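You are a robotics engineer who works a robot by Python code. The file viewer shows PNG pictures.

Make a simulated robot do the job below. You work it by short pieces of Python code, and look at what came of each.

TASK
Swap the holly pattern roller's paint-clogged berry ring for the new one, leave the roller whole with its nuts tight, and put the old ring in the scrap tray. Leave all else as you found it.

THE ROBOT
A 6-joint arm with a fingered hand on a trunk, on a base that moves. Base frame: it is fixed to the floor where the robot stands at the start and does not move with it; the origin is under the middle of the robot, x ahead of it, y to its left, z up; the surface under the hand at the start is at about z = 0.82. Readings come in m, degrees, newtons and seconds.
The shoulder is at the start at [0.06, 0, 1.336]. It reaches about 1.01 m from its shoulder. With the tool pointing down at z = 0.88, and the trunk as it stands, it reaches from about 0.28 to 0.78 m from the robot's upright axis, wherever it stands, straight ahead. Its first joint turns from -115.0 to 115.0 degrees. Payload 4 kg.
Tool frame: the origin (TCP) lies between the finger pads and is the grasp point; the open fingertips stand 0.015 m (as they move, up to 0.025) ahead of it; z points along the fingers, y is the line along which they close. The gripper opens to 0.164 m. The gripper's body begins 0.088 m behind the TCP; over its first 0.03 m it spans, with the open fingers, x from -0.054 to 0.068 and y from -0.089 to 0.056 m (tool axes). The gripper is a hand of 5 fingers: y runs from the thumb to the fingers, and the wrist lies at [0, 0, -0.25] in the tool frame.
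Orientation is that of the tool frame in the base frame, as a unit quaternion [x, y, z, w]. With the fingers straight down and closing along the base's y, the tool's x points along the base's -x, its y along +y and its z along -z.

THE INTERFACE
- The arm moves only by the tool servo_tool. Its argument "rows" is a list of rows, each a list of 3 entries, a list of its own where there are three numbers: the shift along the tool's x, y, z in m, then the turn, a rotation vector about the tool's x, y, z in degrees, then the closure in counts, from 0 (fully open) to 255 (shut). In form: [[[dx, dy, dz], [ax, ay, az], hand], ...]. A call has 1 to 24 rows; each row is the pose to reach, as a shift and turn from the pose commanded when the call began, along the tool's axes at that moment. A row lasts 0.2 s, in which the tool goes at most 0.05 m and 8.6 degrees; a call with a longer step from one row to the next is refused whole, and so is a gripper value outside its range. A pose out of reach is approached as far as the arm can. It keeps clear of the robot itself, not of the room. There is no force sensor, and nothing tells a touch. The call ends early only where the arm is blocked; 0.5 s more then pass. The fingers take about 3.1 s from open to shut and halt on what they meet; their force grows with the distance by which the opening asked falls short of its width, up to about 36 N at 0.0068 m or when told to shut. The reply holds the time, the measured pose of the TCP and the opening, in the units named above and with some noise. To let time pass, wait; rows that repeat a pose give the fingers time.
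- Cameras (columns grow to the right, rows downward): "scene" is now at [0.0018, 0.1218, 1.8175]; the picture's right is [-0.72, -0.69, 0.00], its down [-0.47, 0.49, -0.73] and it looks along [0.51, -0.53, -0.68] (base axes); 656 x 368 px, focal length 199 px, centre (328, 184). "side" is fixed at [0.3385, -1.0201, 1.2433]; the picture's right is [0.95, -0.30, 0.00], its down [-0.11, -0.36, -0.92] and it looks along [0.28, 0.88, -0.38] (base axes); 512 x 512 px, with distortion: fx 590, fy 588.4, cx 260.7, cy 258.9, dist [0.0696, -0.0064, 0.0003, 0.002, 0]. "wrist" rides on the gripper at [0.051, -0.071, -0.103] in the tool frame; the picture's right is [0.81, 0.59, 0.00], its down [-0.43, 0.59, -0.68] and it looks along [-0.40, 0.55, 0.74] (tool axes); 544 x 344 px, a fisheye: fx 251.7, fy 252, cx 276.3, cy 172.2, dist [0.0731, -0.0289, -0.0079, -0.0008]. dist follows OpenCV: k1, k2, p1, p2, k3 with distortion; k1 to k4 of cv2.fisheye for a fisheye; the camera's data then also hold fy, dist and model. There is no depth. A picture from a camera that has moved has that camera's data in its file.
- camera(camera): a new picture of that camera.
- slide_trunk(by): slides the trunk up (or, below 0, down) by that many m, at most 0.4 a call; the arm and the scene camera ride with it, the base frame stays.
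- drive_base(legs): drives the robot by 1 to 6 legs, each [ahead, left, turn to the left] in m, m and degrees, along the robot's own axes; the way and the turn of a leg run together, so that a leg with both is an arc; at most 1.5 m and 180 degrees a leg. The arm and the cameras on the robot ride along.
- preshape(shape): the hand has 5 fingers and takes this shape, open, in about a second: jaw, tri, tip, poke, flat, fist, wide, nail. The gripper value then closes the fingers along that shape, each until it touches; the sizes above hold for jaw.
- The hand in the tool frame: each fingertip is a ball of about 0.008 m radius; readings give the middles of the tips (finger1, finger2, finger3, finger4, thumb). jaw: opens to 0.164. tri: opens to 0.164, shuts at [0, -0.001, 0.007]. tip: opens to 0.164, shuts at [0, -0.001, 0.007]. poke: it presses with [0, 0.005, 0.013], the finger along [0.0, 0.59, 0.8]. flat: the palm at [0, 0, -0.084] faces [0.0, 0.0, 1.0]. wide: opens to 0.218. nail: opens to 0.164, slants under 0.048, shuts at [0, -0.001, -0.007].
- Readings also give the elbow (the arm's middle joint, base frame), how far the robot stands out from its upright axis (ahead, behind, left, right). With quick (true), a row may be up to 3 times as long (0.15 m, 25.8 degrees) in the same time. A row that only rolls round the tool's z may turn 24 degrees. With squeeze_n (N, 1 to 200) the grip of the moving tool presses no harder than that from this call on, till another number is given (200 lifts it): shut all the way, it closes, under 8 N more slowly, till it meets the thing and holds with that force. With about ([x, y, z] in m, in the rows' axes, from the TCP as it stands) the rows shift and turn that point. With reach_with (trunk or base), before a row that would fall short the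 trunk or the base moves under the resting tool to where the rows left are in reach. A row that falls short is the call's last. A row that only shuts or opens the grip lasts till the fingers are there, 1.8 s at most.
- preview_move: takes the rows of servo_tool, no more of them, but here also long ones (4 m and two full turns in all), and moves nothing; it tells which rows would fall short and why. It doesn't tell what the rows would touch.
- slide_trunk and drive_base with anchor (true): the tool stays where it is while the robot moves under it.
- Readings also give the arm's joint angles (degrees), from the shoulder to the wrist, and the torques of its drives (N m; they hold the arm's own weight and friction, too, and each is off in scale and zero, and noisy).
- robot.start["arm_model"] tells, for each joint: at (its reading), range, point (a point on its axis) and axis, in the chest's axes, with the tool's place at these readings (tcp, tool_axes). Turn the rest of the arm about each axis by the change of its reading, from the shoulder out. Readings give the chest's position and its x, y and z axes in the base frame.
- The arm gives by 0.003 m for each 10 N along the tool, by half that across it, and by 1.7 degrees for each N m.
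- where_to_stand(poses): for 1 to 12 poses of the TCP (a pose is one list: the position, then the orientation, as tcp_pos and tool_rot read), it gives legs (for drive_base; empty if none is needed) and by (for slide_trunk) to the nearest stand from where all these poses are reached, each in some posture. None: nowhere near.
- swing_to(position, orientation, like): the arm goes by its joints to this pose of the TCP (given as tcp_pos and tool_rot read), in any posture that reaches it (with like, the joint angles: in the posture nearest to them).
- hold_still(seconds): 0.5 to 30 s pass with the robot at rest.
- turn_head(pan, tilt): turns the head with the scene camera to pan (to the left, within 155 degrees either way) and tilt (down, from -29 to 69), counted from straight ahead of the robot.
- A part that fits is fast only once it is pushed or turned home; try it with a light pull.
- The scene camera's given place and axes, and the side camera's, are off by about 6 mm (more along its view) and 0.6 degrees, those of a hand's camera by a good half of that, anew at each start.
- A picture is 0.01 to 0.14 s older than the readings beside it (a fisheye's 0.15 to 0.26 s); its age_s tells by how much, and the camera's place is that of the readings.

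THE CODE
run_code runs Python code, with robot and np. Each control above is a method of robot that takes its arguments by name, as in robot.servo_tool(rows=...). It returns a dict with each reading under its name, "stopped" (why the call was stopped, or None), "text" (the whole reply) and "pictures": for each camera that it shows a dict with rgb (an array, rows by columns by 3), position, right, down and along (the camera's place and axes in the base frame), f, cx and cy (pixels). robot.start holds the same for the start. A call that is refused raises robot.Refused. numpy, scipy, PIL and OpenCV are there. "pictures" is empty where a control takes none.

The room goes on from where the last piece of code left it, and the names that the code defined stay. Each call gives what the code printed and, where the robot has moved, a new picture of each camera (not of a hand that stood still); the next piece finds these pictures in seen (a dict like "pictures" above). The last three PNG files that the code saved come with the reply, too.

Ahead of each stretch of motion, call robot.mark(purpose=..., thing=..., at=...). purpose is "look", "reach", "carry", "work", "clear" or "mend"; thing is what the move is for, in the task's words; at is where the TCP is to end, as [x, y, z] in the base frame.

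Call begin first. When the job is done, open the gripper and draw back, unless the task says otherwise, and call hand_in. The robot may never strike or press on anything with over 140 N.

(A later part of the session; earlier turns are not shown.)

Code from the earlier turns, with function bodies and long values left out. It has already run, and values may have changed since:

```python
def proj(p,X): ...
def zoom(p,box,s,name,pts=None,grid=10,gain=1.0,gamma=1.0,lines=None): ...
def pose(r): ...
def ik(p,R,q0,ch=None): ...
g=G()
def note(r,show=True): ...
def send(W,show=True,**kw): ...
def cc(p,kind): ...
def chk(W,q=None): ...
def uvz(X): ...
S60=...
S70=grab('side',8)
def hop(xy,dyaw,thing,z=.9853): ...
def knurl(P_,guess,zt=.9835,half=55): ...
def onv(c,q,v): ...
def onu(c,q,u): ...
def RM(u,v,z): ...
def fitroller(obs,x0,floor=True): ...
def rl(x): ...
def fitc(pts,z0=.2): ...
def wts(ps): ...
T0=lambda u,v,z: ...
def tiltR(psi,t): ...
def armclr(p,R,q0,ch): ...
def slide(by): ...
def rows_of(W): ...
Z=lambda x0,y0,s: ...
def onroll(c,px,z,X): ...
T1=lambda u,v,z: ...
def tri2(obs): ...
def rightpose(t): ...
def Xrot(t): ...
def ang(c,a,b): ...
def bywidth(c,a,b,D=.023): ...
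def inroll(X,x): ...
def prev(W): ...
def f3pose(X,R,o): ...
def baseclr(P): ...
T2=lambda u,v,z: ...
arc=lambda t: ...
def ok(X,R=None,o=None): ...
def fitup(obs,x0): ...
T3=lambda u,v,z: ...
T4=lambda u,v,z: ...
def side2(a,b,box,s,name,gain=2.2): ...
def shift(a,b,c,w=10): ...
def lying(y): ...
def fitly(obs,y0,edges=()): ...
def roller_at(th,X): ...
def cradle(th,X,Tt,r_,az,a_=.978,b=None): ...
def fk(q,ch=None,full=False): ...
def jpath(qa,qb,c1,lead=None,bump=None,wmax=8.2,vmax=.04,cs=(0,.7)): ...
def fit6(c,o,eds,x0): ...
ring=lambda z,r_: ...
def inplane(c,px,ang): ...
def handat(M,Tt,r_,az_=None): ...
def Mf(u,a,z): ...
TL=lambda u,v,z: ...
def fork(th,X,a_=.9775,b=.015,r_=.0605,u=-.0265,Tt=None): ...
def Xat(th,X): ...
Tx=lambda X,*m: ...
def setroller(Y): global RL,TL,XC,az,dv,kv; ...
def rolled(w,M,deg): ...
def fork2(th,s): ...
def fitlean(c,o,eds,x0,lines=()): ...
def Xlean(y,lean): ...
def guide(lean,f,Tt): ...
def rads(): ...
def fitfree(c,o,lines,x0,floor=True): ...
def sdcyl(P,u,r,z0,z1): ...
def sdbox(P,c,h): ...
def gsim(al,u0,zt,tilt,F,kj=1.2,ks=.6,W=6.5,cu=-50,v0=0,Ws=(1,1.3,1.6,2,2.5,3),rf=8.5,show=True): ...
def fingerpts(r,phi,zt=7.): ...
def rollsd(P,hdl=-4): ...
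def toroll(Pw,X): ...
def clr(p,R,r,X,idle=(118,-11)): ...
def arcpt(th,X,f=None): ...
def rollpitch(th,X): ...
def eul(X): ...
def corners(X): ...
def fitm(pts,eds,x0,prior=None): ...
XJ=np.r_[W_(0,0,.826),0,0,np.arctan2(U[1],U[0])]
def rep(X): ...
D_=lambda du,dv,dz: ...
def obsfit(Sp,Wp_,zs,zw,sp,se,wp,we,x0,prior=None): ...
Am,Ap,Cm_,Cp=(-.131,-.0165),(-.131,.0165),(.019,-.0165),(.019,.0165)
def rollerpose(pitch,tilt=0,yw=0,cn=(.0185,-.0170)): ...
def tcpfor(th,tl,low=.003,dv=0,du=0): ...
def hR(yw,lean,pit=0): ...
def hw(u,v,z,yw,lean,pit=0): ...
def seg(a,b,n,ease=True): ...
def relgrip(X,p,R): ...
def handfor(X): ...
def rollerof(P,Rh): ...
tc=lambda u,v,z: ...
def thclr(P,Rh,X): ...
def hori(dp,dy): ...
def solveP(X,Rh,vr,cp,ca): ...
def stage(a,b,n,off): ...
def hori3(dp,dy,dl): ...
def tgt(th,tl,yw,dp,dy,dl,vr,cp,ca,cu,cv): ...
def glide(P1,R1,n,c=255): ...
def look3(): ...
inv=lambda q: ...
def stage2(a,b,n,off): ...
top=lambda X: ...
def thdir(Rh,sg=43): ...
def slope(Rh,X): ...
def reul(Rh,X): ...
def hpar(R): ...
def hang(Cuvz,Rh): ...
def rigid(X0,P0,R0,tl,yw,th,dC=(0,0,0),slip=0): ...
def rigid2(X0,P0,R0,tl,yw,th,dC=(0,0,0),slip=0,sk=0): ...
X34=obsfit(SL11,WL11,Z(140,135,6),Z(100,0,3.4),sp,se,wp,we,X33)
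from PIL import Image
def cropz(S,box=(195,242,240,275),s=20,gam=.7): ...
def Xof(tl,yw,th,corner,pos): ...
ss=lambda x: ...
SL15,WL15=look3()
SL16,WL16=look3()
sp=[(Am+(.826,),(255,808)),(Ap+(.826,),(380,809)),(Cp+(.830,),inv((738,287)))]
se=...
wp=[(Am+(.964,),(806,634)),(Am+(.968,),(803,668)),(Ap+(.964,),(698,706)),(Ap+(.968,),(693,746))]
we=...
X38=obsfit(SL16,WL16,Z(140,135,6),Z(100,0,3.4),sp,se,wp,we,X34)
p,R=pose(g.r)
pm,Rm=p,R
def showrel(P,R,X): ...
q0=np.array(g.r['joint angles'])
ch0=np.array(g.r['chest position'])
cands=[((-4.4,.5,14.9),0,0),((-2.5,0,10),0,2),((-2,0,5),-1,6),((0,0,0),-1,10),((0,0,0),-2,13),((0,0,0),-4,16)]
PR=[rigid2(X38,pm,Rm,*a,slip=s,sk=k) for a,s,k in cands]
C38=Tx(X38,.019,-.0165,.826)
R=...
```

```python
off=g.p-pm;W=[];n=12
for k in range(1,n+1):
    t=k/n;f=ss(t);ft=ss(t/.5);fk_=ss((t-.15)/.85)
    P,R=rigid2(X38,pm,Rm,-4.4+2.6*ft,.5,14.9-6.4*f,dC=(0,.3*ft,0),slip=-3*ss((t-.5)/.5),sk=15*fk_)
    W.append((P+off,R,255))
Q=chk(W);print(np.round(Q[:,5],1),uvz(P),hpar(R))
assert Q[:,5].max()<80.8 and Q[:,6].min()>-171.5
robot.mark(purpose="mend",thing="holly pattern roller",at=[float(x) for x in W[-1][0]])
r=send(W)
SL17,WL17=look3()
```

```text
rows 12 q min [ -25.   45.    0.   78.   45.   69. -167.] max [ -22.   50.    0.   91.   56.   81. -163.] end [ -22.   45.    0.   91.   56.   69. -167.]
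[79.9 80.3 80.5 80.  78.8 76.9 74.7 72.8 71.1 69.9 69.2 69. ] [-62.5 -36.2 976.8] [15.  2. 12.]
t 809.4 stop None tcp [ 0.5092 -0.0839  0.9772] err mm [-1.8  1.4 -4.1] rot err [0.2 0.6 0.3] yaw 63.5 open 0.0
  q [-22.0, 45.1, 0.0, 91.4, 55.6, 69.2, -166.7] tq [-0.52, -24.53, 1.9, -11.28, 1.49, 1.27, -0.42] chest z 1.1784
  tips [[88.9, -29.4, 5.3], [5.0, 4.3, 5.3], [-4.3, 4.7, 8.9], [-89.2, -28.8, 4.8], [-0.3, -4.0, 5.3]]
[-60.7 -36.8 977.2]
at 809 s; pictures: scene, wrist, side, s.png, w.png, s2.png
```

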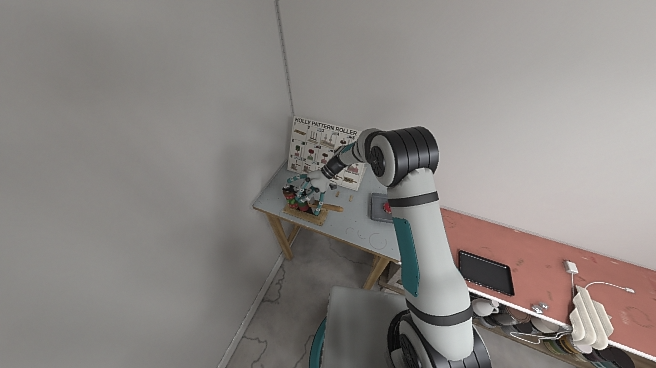

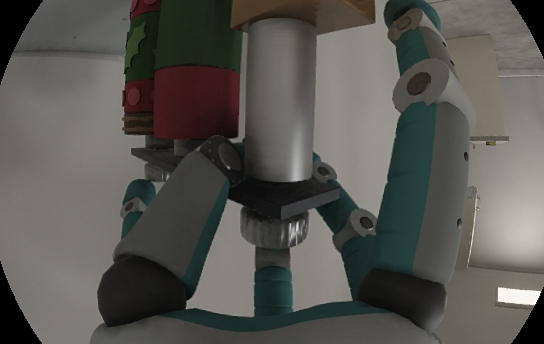

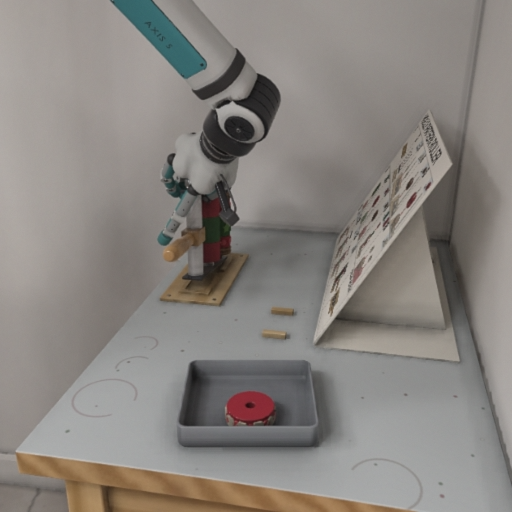

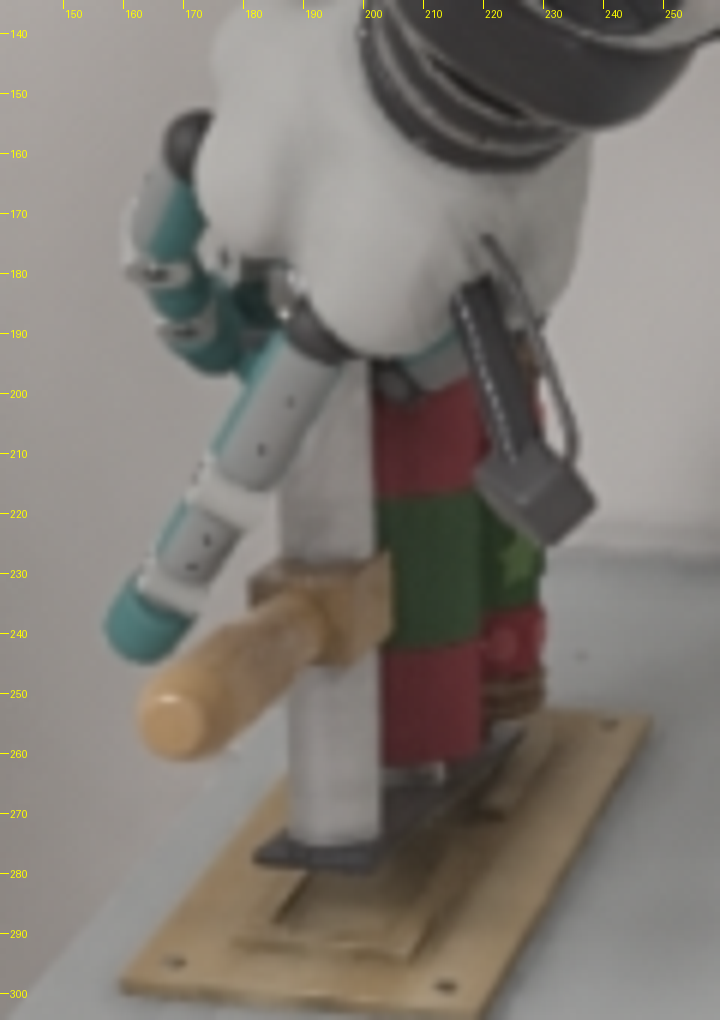

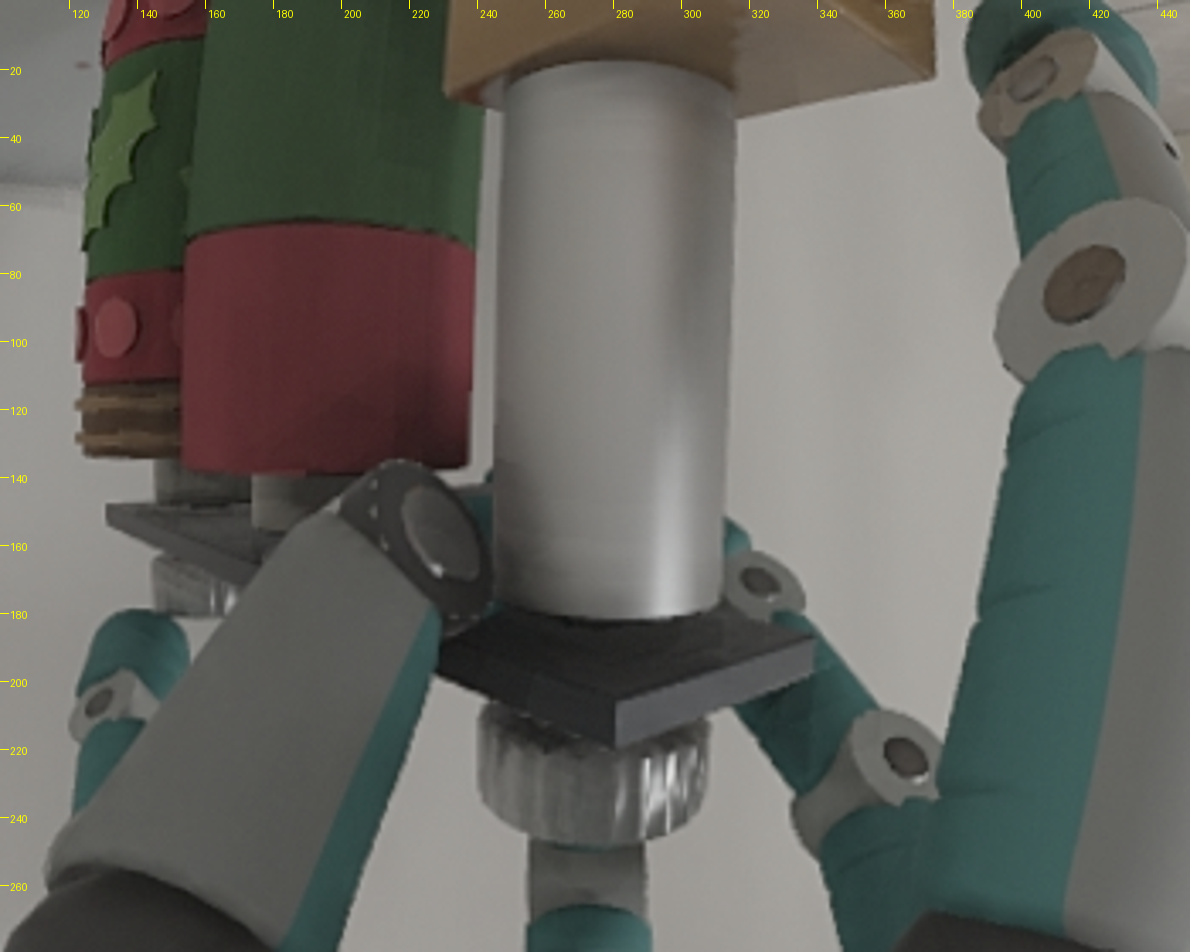

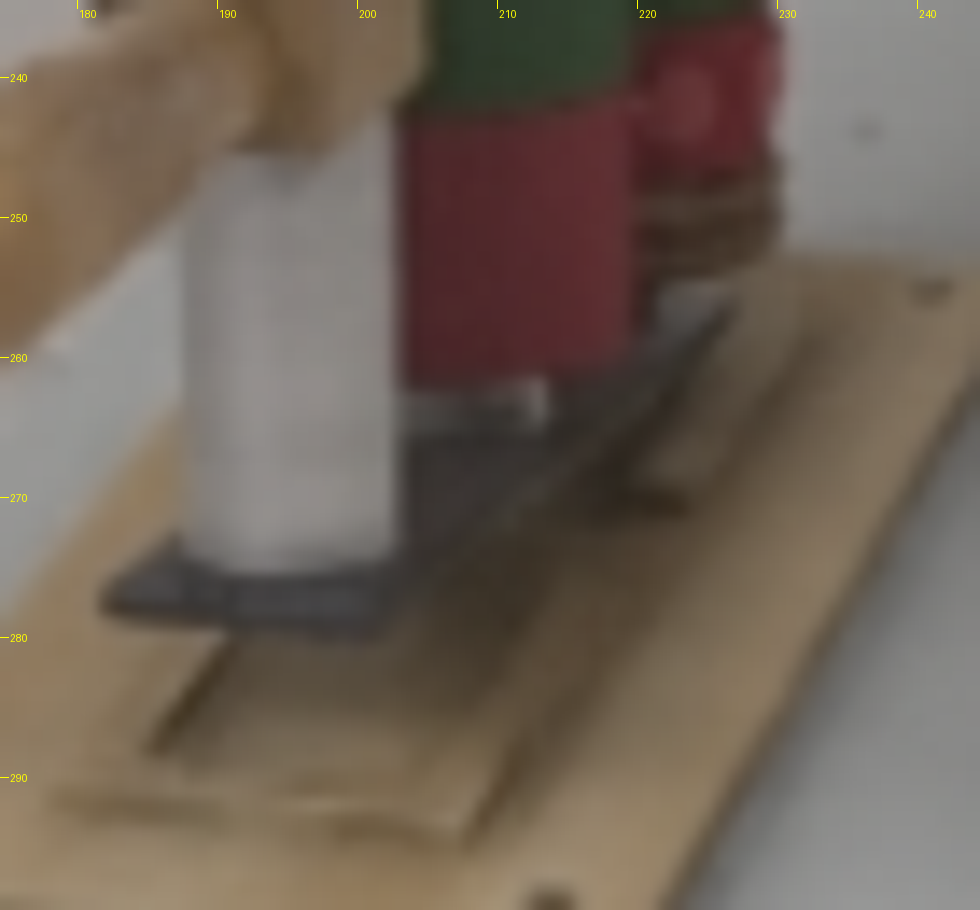

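```python
sp=[(Am+(.826,),(253,864)),(Ap+(.826,),(378,872)),(Cp+(.830,),inv((735,298)))]
se=[(-.112,(287,690)),(-.112,(289,820)),(-.112,(380,690)),(-.112,(380,820)),(-.052,(481,600)),(-.052,(481,740)),(0,(545,580)),(0,(545,690))]
wp=[(Am+(.964,),(815,637)),(Am+(.968,),(812,674)),(Ap+(.964,),(616,701)),(Ap+(.968,),(615,748)),(Cp+(.964,),(106,505))]
we=[(-.112,(501,150)),(-.112,(495,570)),(-.112,(736,200)),(-.112,(724,570)),(-.052,(204,50)),(-.052,(183,430)),(-.052,(483,150)),(-.052,(470,430)),(0,(100,100)),(0,(84,370))]
X39=obsfit(SL17,WL17,Z(140,135,6),Z(100,0,3.4),sp,se,wp,we,X38)
pm,Rm=pose(g.r);print(showrel(pm,Rm,X39))
q0=np.array(g.r['joint angles']);C39=Tx(X39,.019,-.0165,.826)
for a,s,k in [((-1,0,2.5),-3,1),((0,0,0),-6,1),((0,0,0),-7,2),((0,0,0),-8,2),((0,0,0),-9,3)]:
    P,R=rigid2(X39,pm,Rm,*a,slip=s,sk=k);X=Xof(*a,-1,C39)
    q,e=ik(P,R,q0,ch0);print(a,s,k,uvz(P),hpar(R),np.round(q[[5,6]],1),showrel(P,R,X),np.round(toroll((P+R.apply([-.0892,-.0288,.0048]))[None],X)[0]))
cS=cc(SL17,'side')
zoom(SL17,(170,255,225,302),18,'/tmp/s2.png',grid=10,gamma=.7,lines=[proj(cS,l) for l in rl(XJ)[:1]]) if False else None
ims=[cropz(S,(172,262,222,302),s=13) for S in (SL17,S60,SL15,S70)]
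im=Image.new('RGB',(ims[0].width*2,ims[0].height*2))
for i,x in enumerate(ims): im.paste(x,((i%2)*x.width,(i//2)*x.height))
im.save('/tmp/c.png')
print(np.round(proj(cS,[Tx(XJ,-.131,v,z_) for z_ in (.826,.830) for v in (-.0165,.0165)]),1))
```

```text
[ 1.2 -0.8 -2.2 -0.3  0.7  0.6  1.3  0.1  1.2 -0.1 -0.1 -0.4 -0.3 -0.3  0.6  0.5  0.8  0.8 -0.2 -0.5 -0.  -0.   0.3  0.4 -0.2 -1.2  0.1  0.9  0.5
 -0.1  0.   0.3  0.5 -0.1]
yaw,pitch,roll [-1.1  8.5 -0.9]  edge-first (XZY) [-0.9 -1.   8.5]
corners C-,C+,A-,A+ [[15.9, -16.5, 826.4], [15.3, 16.5, 826.9], [-132.4, -19.3, 848.6], [-133.0, 13.6, 849.1]]
tcp uvz [-60.7 -36.8 977.2] in roller [-79.4 -33.  964.1] tips [[-141.0, -43.0, 894.0], [-81.0, -41.0, 961.0], [-71.0, -40.0, 965.0], [-3.0, 14.0, 991.0], [-75.0, -33.0, 959.0]]
([-79.4, -33.0, 964.1], [0.0, 2.4, 0.4], [20.3, 3.6], ['f1 block 8', 'f4 nC -2'], ['f1 handle 1', 'f4 nC 25'])
(-1, 0, 2.5) -3 1 [-75.5 -35.3 968.4] [18.   3.1 13.4] [  70.4 -172.3] ([-78.5, -32.7, 964.2], [0.1, 2.2, 0.3], [21.3, 3.6], ['f1 block 11', 'f4 nC -5'], ['f1 handle 5', 'f4 nC 23']) [ -2.  16. 987.]
(0, 0, 0) -6 1 [-81.4 -32.7 964.8] [17.7  3.1 15.5] [  72.4 -171.6] ([-78.3, -32.6, 964.4], [0.2, 2.0, 0.4], [21.3, 3.6], ['f1 block 14', 'f4 nC -6'], ['f1 handle 8', 'f4 nC 22']) [ -0.  16. 982.]
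(0, 0, 0) -7 2 [-80.7 -32.4 964.8] [17.   2.  15.9] [  72.  -170.2] ([-77.6, -32.4, 964.4], [0.2, 1.8, 0.2], [22.3, 3.6], ['f1 block 15', 'f4 nC -4'], ['f1 handle 10', 'f4 nC 23']) [ -0.  18. 980.]
(0, 0, 0) -8 2 [-80.7 -32.4 964.9] [16.1  1.8 16.3] [  72.2 -168.9] ([-77.5, -32.3, 964.5], [0.2, 1.8, 0.3], [22.3, 3.6], ['f1 block 16', 'f4 nC -4'], ['f1 handle 11', 'f4 nC 22']) [  0.  18. 979.]
(0, 0, 0) -9 3 [-80.  -32.1 964.9] [15.5  0.6 16.7] [  71.8 -167.5] ([-76.9, -32.1, 964.5], [0.2, 1.6, 0.1], [23.3, 3.6], ['f1 block 18', 'f4 nC -2'], ['f1 handle 13', 'f4 nC 23']) [  0.  20. 977.]
[[184.8 290.5]
 [204.2 292.3]
 [184.7 288.3]
 [204.1 290.1]]
at 809 s; pictures: c.png
```

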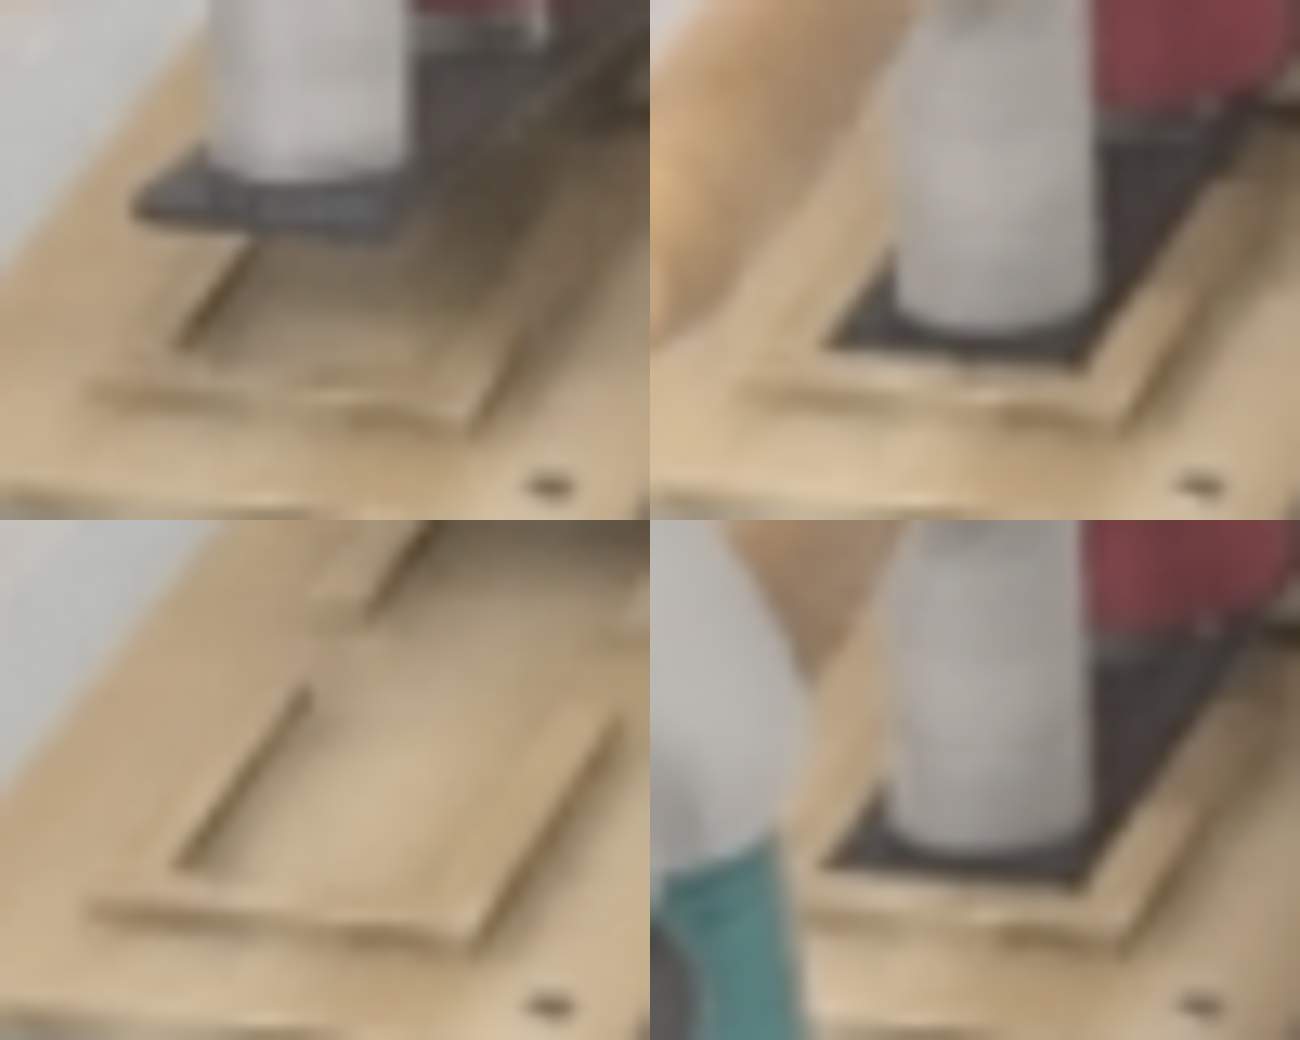

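```python
ch0=np.array(g.r['chest position'])
PR=[(pm,Rm)]+[rigid2(X39,pm,Rm,*a,slip=s,sk=k) for a,s,k in [((-.5,.6,3),0,1),((0,.6,0),0,1),((0,.6,-1),0,1),((0,.6,0),-2,2)]]
Pe,Re=PR[2];PR.append((Pe-Re.apply([0,0,.09]),Re))
for dz in (-100,-130,-160):
    print(dz,[np.round(ik(P,R,q0,ch0+[0,0,dz/1000])[0][[1,3,5,6]],1).tolist() for P,R in PR])
print([hpar(R).tolist() for P,R in PR])
```

```text
-100 [[35.8, 91.0, 75.1, -158.2], [36.3, 93.8, 75.9, -166.7], [36.9, 95.2, 76.6, -171.1], [37.0, 95.8, 76.7, -172.6], [36.7, 94.9, 76.3, -168.4], [35.3, 89.9, 85.2, -168.5]]
-130 [[33.3, 90.1, 77.1, -155.6], [33.6, 93.2, 77.7, -164.0], [34.1, 94.9, 78.3, -168.3], [34.1, 95.5, 78.4, -169.8], [33.9, 94.5, 78.0, -165.6], [33.0, 89.0, 87.1, -165.8]]
-160 [[31.1, 88.9, 79.2, -152.8], [31.2, 92.3, 79.5, -161.1], [31.5, 94.1, 80.0, -165.4], [31.5, 94.8, 80.1, -167.0], [31.4, 93.7, 79.8, -162.8], [30.9, 87.6, 89.1, -163.1]]
[[14.9, 2.2, 12.7], [20.1, 4.1, 12.7], [23.0, 4.7, 13.0], [24.0, 5.0, 12.9], [21.4, 3.5, 13.9], [23.0, 4.7, 13.0]]
at 809 s; pictures: none, as the robot has not moved
```

```python
robot.mark(purpose="mend",thing="holly pattern roller",at=[float(x) for x in pm])
r=robot.slide_trunk(by=-0.11,anchor=True);note(r)
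pa,Ra_=pose(r);print(uvz(pm),uvz(pa),np.round(np.degrees((Ra_*Rm.inv()).as_rotvec()),1))
SL18,WL18=look3()
```

```text
t 811.5 stop None tcp [ 0.5094 -0.0837  0.9776] err mm [-1.6  1.6 -3.7] rot err [0.3 0.3 0.2] yaw 63.6 open 0.0
  q [-22.0, 34.6, 0.0, 91.0, 53.0, 75.5, -157.7] tq [0.46, -23.91, 1.69, -12.83, 1.99, 1.09, -0.46] chest z 1.0698
  tips [[88.9, -29.4, 5.3], [5.0, 4.3, 5.3], [-4.3, 4.7, 8.9], [-89.2, -28.8, 4.8], [-0.3, -4.0, 5.3]]
[-60.7 -36.8 977.2] [-60.4 -36.7 977.6] [ 0.  -0.4 -0.1]
[-60.4 -36.7 977.6]
at 812 s; pictures: scene, wrist, side, s.png, w.png, s2.png
```

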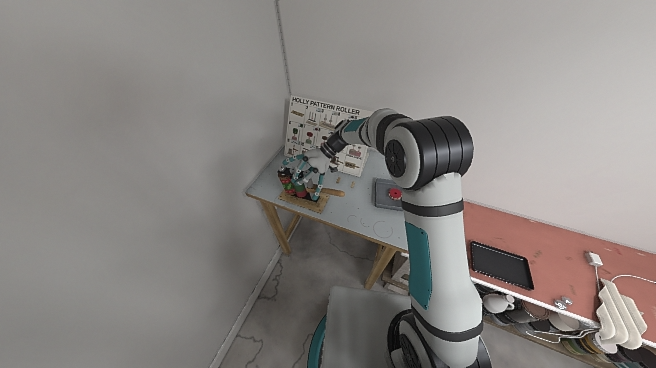

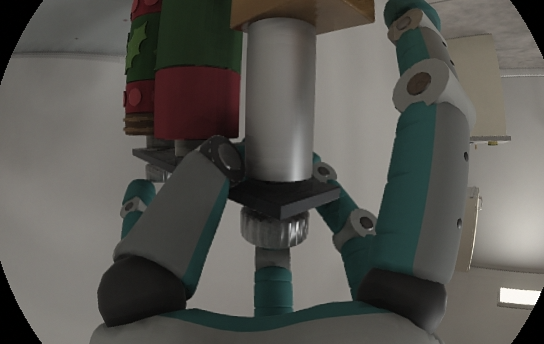

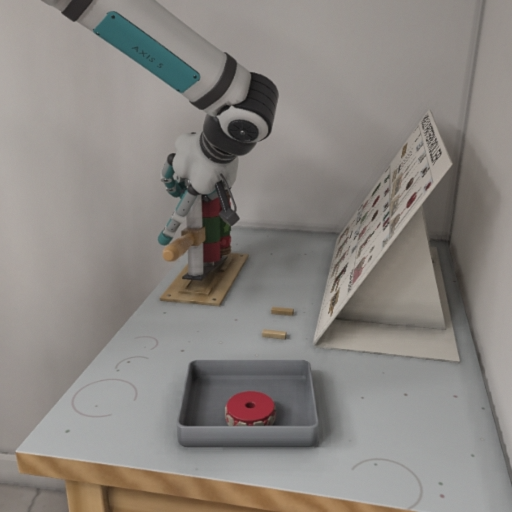

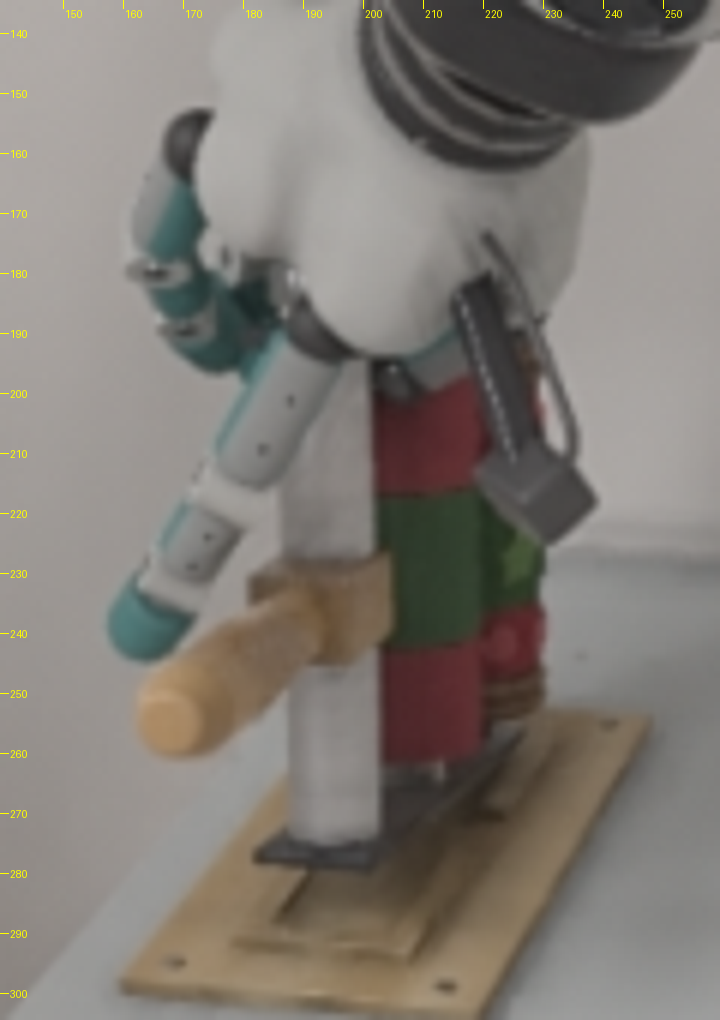

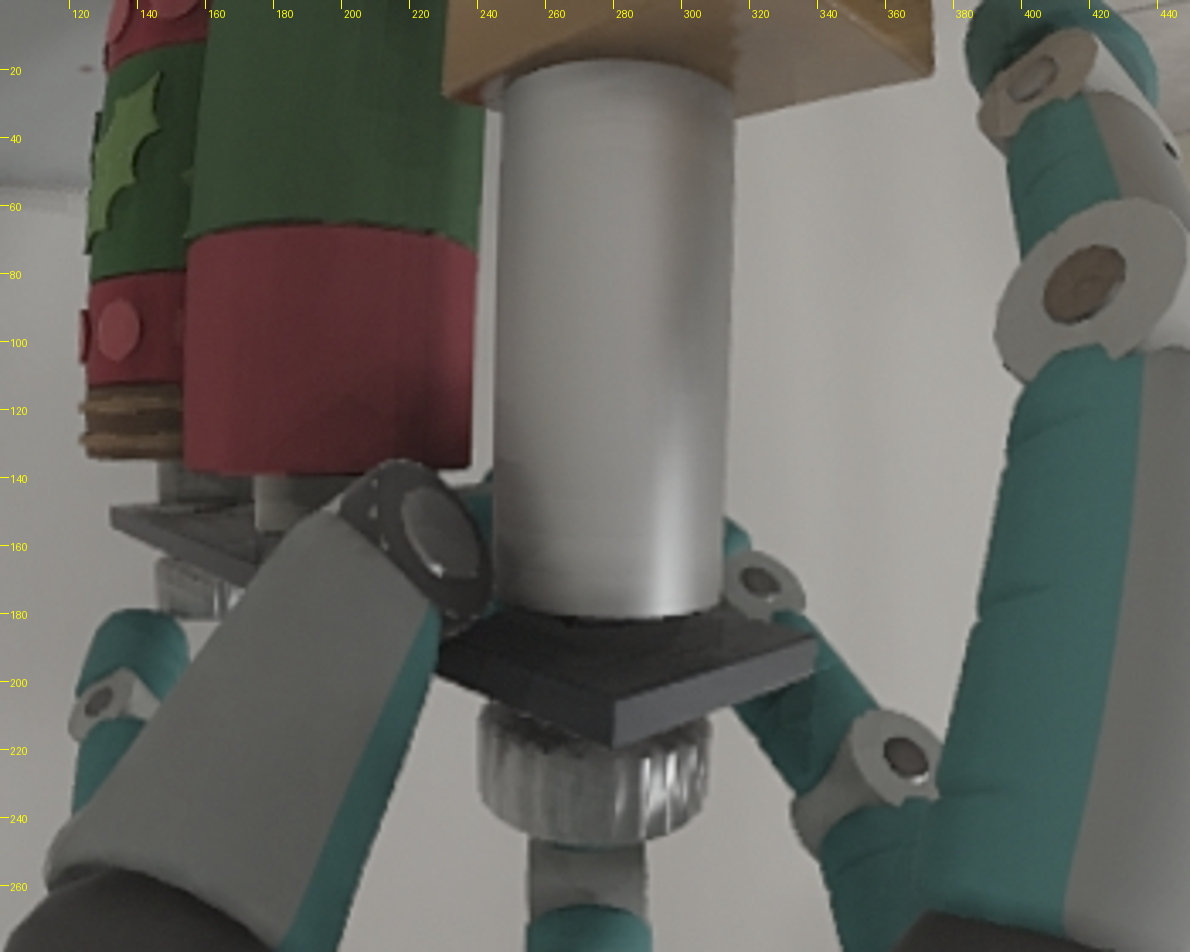

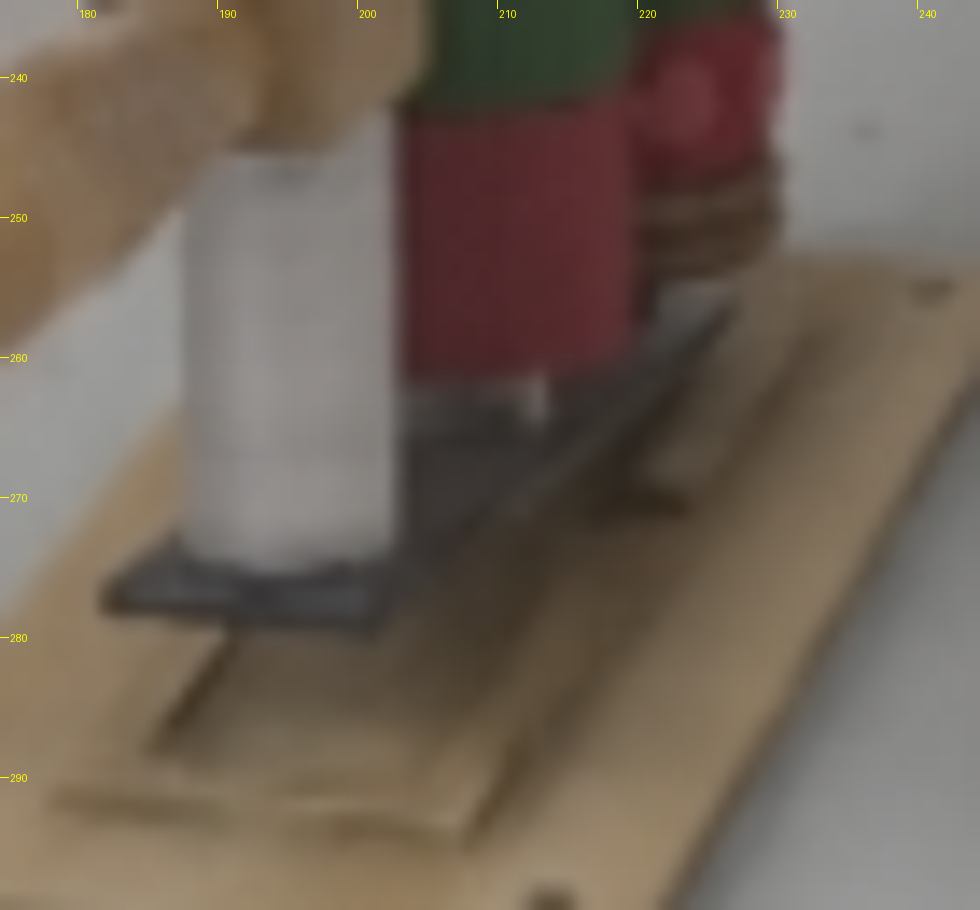

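```python
pm,Rm=pose(g.r);off=g.p-pm;dRo=g.R*Rm.inv();W=[];n=8
for k in range(1,n+1):
    t=k/n;f=ss(t);fy=ss(t/.7)
    P,R=rigid2(X39,pm,Rm,-.9+.4*fy,-1+1.5*fy,8.6-6.0*f,slip=-.5*f,sk=.5*f)
    W.append((P+off,dRo*R,255))
Q=chk(W);print(uvz(P),hpar(R))
robot.mark(purpose="mend",thing="holly pattern roller",at=[float(x) for x in W[-1][0]])
r=send(W)
SL19,WL19=look3()
ims=[cropz(S,(172,262,222,302),s=13) for S in (SL19,S60)]
im=Image.new('RGB',(ims[0].width,ims[0].height*2))
for i,x in enumerate(ims): im.paste(x,(0,i*x.height))
im.save('/tmp/s2.png')
```

```text
rows 8 q min [ -22.   34.    0.   91.   53.   75. -166.] max [ -19.   35.    0.   94.   56.   76. -158.] end [ -19.   35.    0.   94.   56.   76. -166.]
[-75.7 -33.3 969.1] [20.2  4.4 12.6]
t 813.4 stop None tcp [ 0.5047 -0.0999  0.9688] err mm [-1.6  0.4 -3.9] rot err [0.4 0.3 0. ] yaw 69.2 open 0.0
  q [-19.5, 35.2, 0.0, 93.9, 56.8, 76.4, -166.3] tq [1.02, -21.89, 2.01, -10.29, 0.87, 1.17, -0.28] chest z 1.07
  tips [[88.9, -29.4, 5.3], [5.0, 4.3, 5.3], [-4.3, 4.7, 8.9], [-89.2, -28.8, 4.8], [-0.3, -4.0, 5.3]]
[-76.8 -32.8 968.8]
at 813 s; pictures: scene, wrist, side, s.png, w.png, s2.png
```

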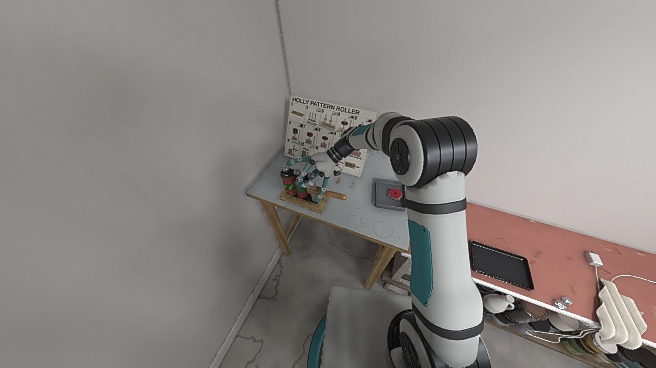

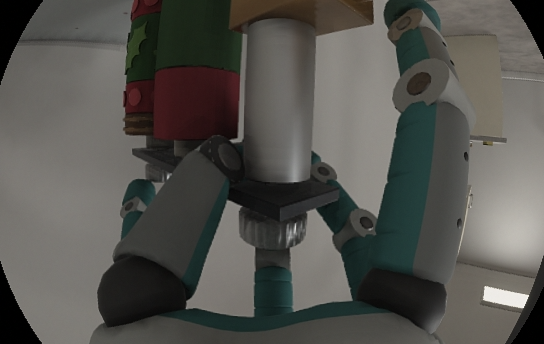

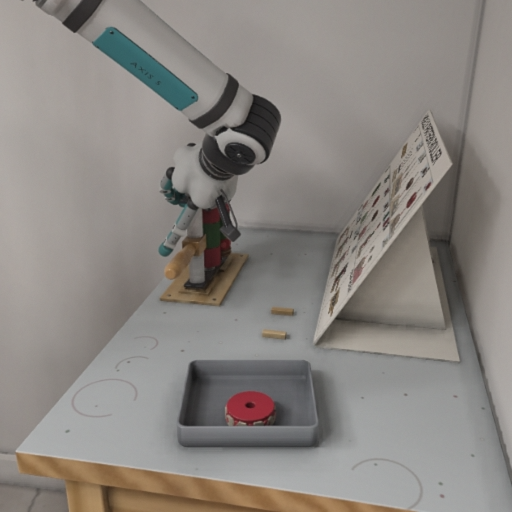

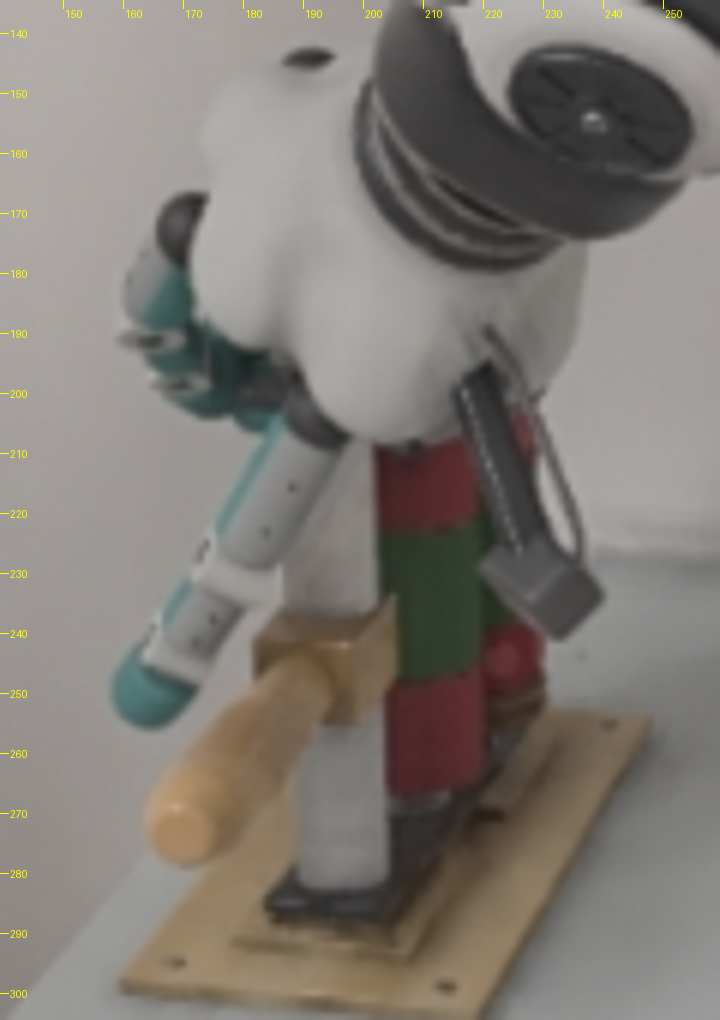

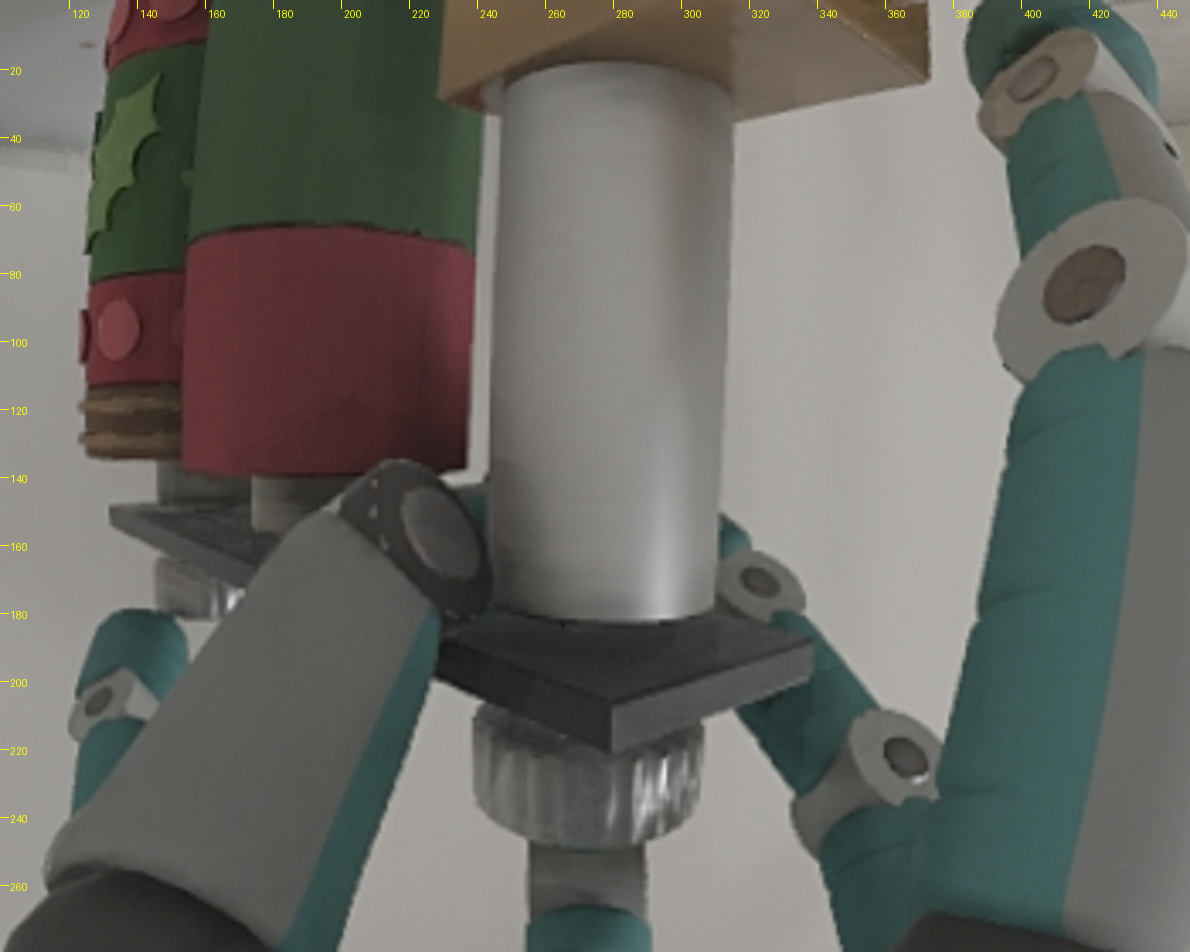

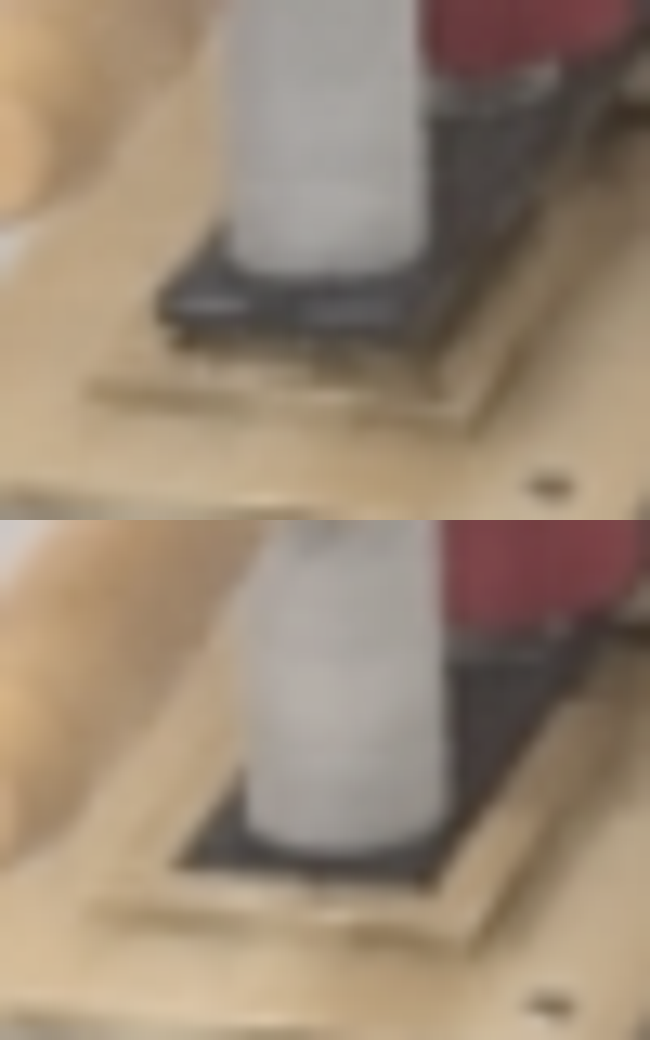

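```python
pm,Rm=pose(g.r);off=g.p-pm;dRo=g.R*Rm.inv()
X40=Xof(-.5,0,3.0,-1,C39);print(showrel(pm,Rm,X40))
W=[]
for yw,th in [(.2,2.9),(.55,2.6),(.8,2.1),(.9,1.6),(.85,1.1),(.7,.7),(.65,.5)]:
    P,R=rigid2(X40,pm,Rm,-.4,yw,th,dC=(.4*(3-th)/2.5,0,0),slip=-.4*(3-th))
    W.append((P+off,dRo*R,255))
Q=chk(W);print(uvz(P),hpar(R))
robot.mark(purpose="mend",thing="holly pattern roller",at=[float(x) for x in W[-1][0]])
r=send(W)
SL20,WL20=look3()
def cmpz(Ss,box=(172,262,222,302),s=13,name='/tmp/s2.png'):
    ims=[cropz(S,box,s=s) for S in Ss];im=Image.new('RGB',(ims[0].width,ims[0].height*len(ims)))
    for i,x in enumerate(ims): im.paste(x,(0,i*x.height))
    im.save(name)
cmpz((SL20,S60))
```

```text
([-81.0, -31.5, 963.5], [0.4, 1.3, 1.3], [20.5, 3.7], ['f1 handle 6', 'f4 nC -1'], ['f1 handle -0', 'f4 nC 26'])
rows 7 q min [ -19.   35.    0.   93.   56.   77. -169.] max [ -18.   36.    0.   94.   57.   78. -166.] end [ -18.   36.    0.   94.   57.   77. -169.]
[-82.6 -31.4 964.7] [21.6  5.3 13.1]
t 815.3 stop None tcp [ 0.5047 -0.1058  0.9662] err mm [-0.   0.2 -2.5] rot err [-0.1 -0.3  0.4] yaw 71.4 open 0.0
  q [-18.6, 35.9, 0.0, 93.8, 57.1, 77.4, -168.8] tq [0.56, -18.68, 1.87, -7.99, 0.08, 0.77, -0.23] chest z 1.07
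  tips [[88.9, -29.4, 5.3], [5.0, 4.3, 5.3], [-4.3, 4.7, 8.9], [-91.0, -28.5, 3.6], [0.2, -3.3, 5.8]]
[-81.9 -29.9 966.2]
at 815 s; pictures: scene, wrist, side, s.png, w.png, s2.png
```

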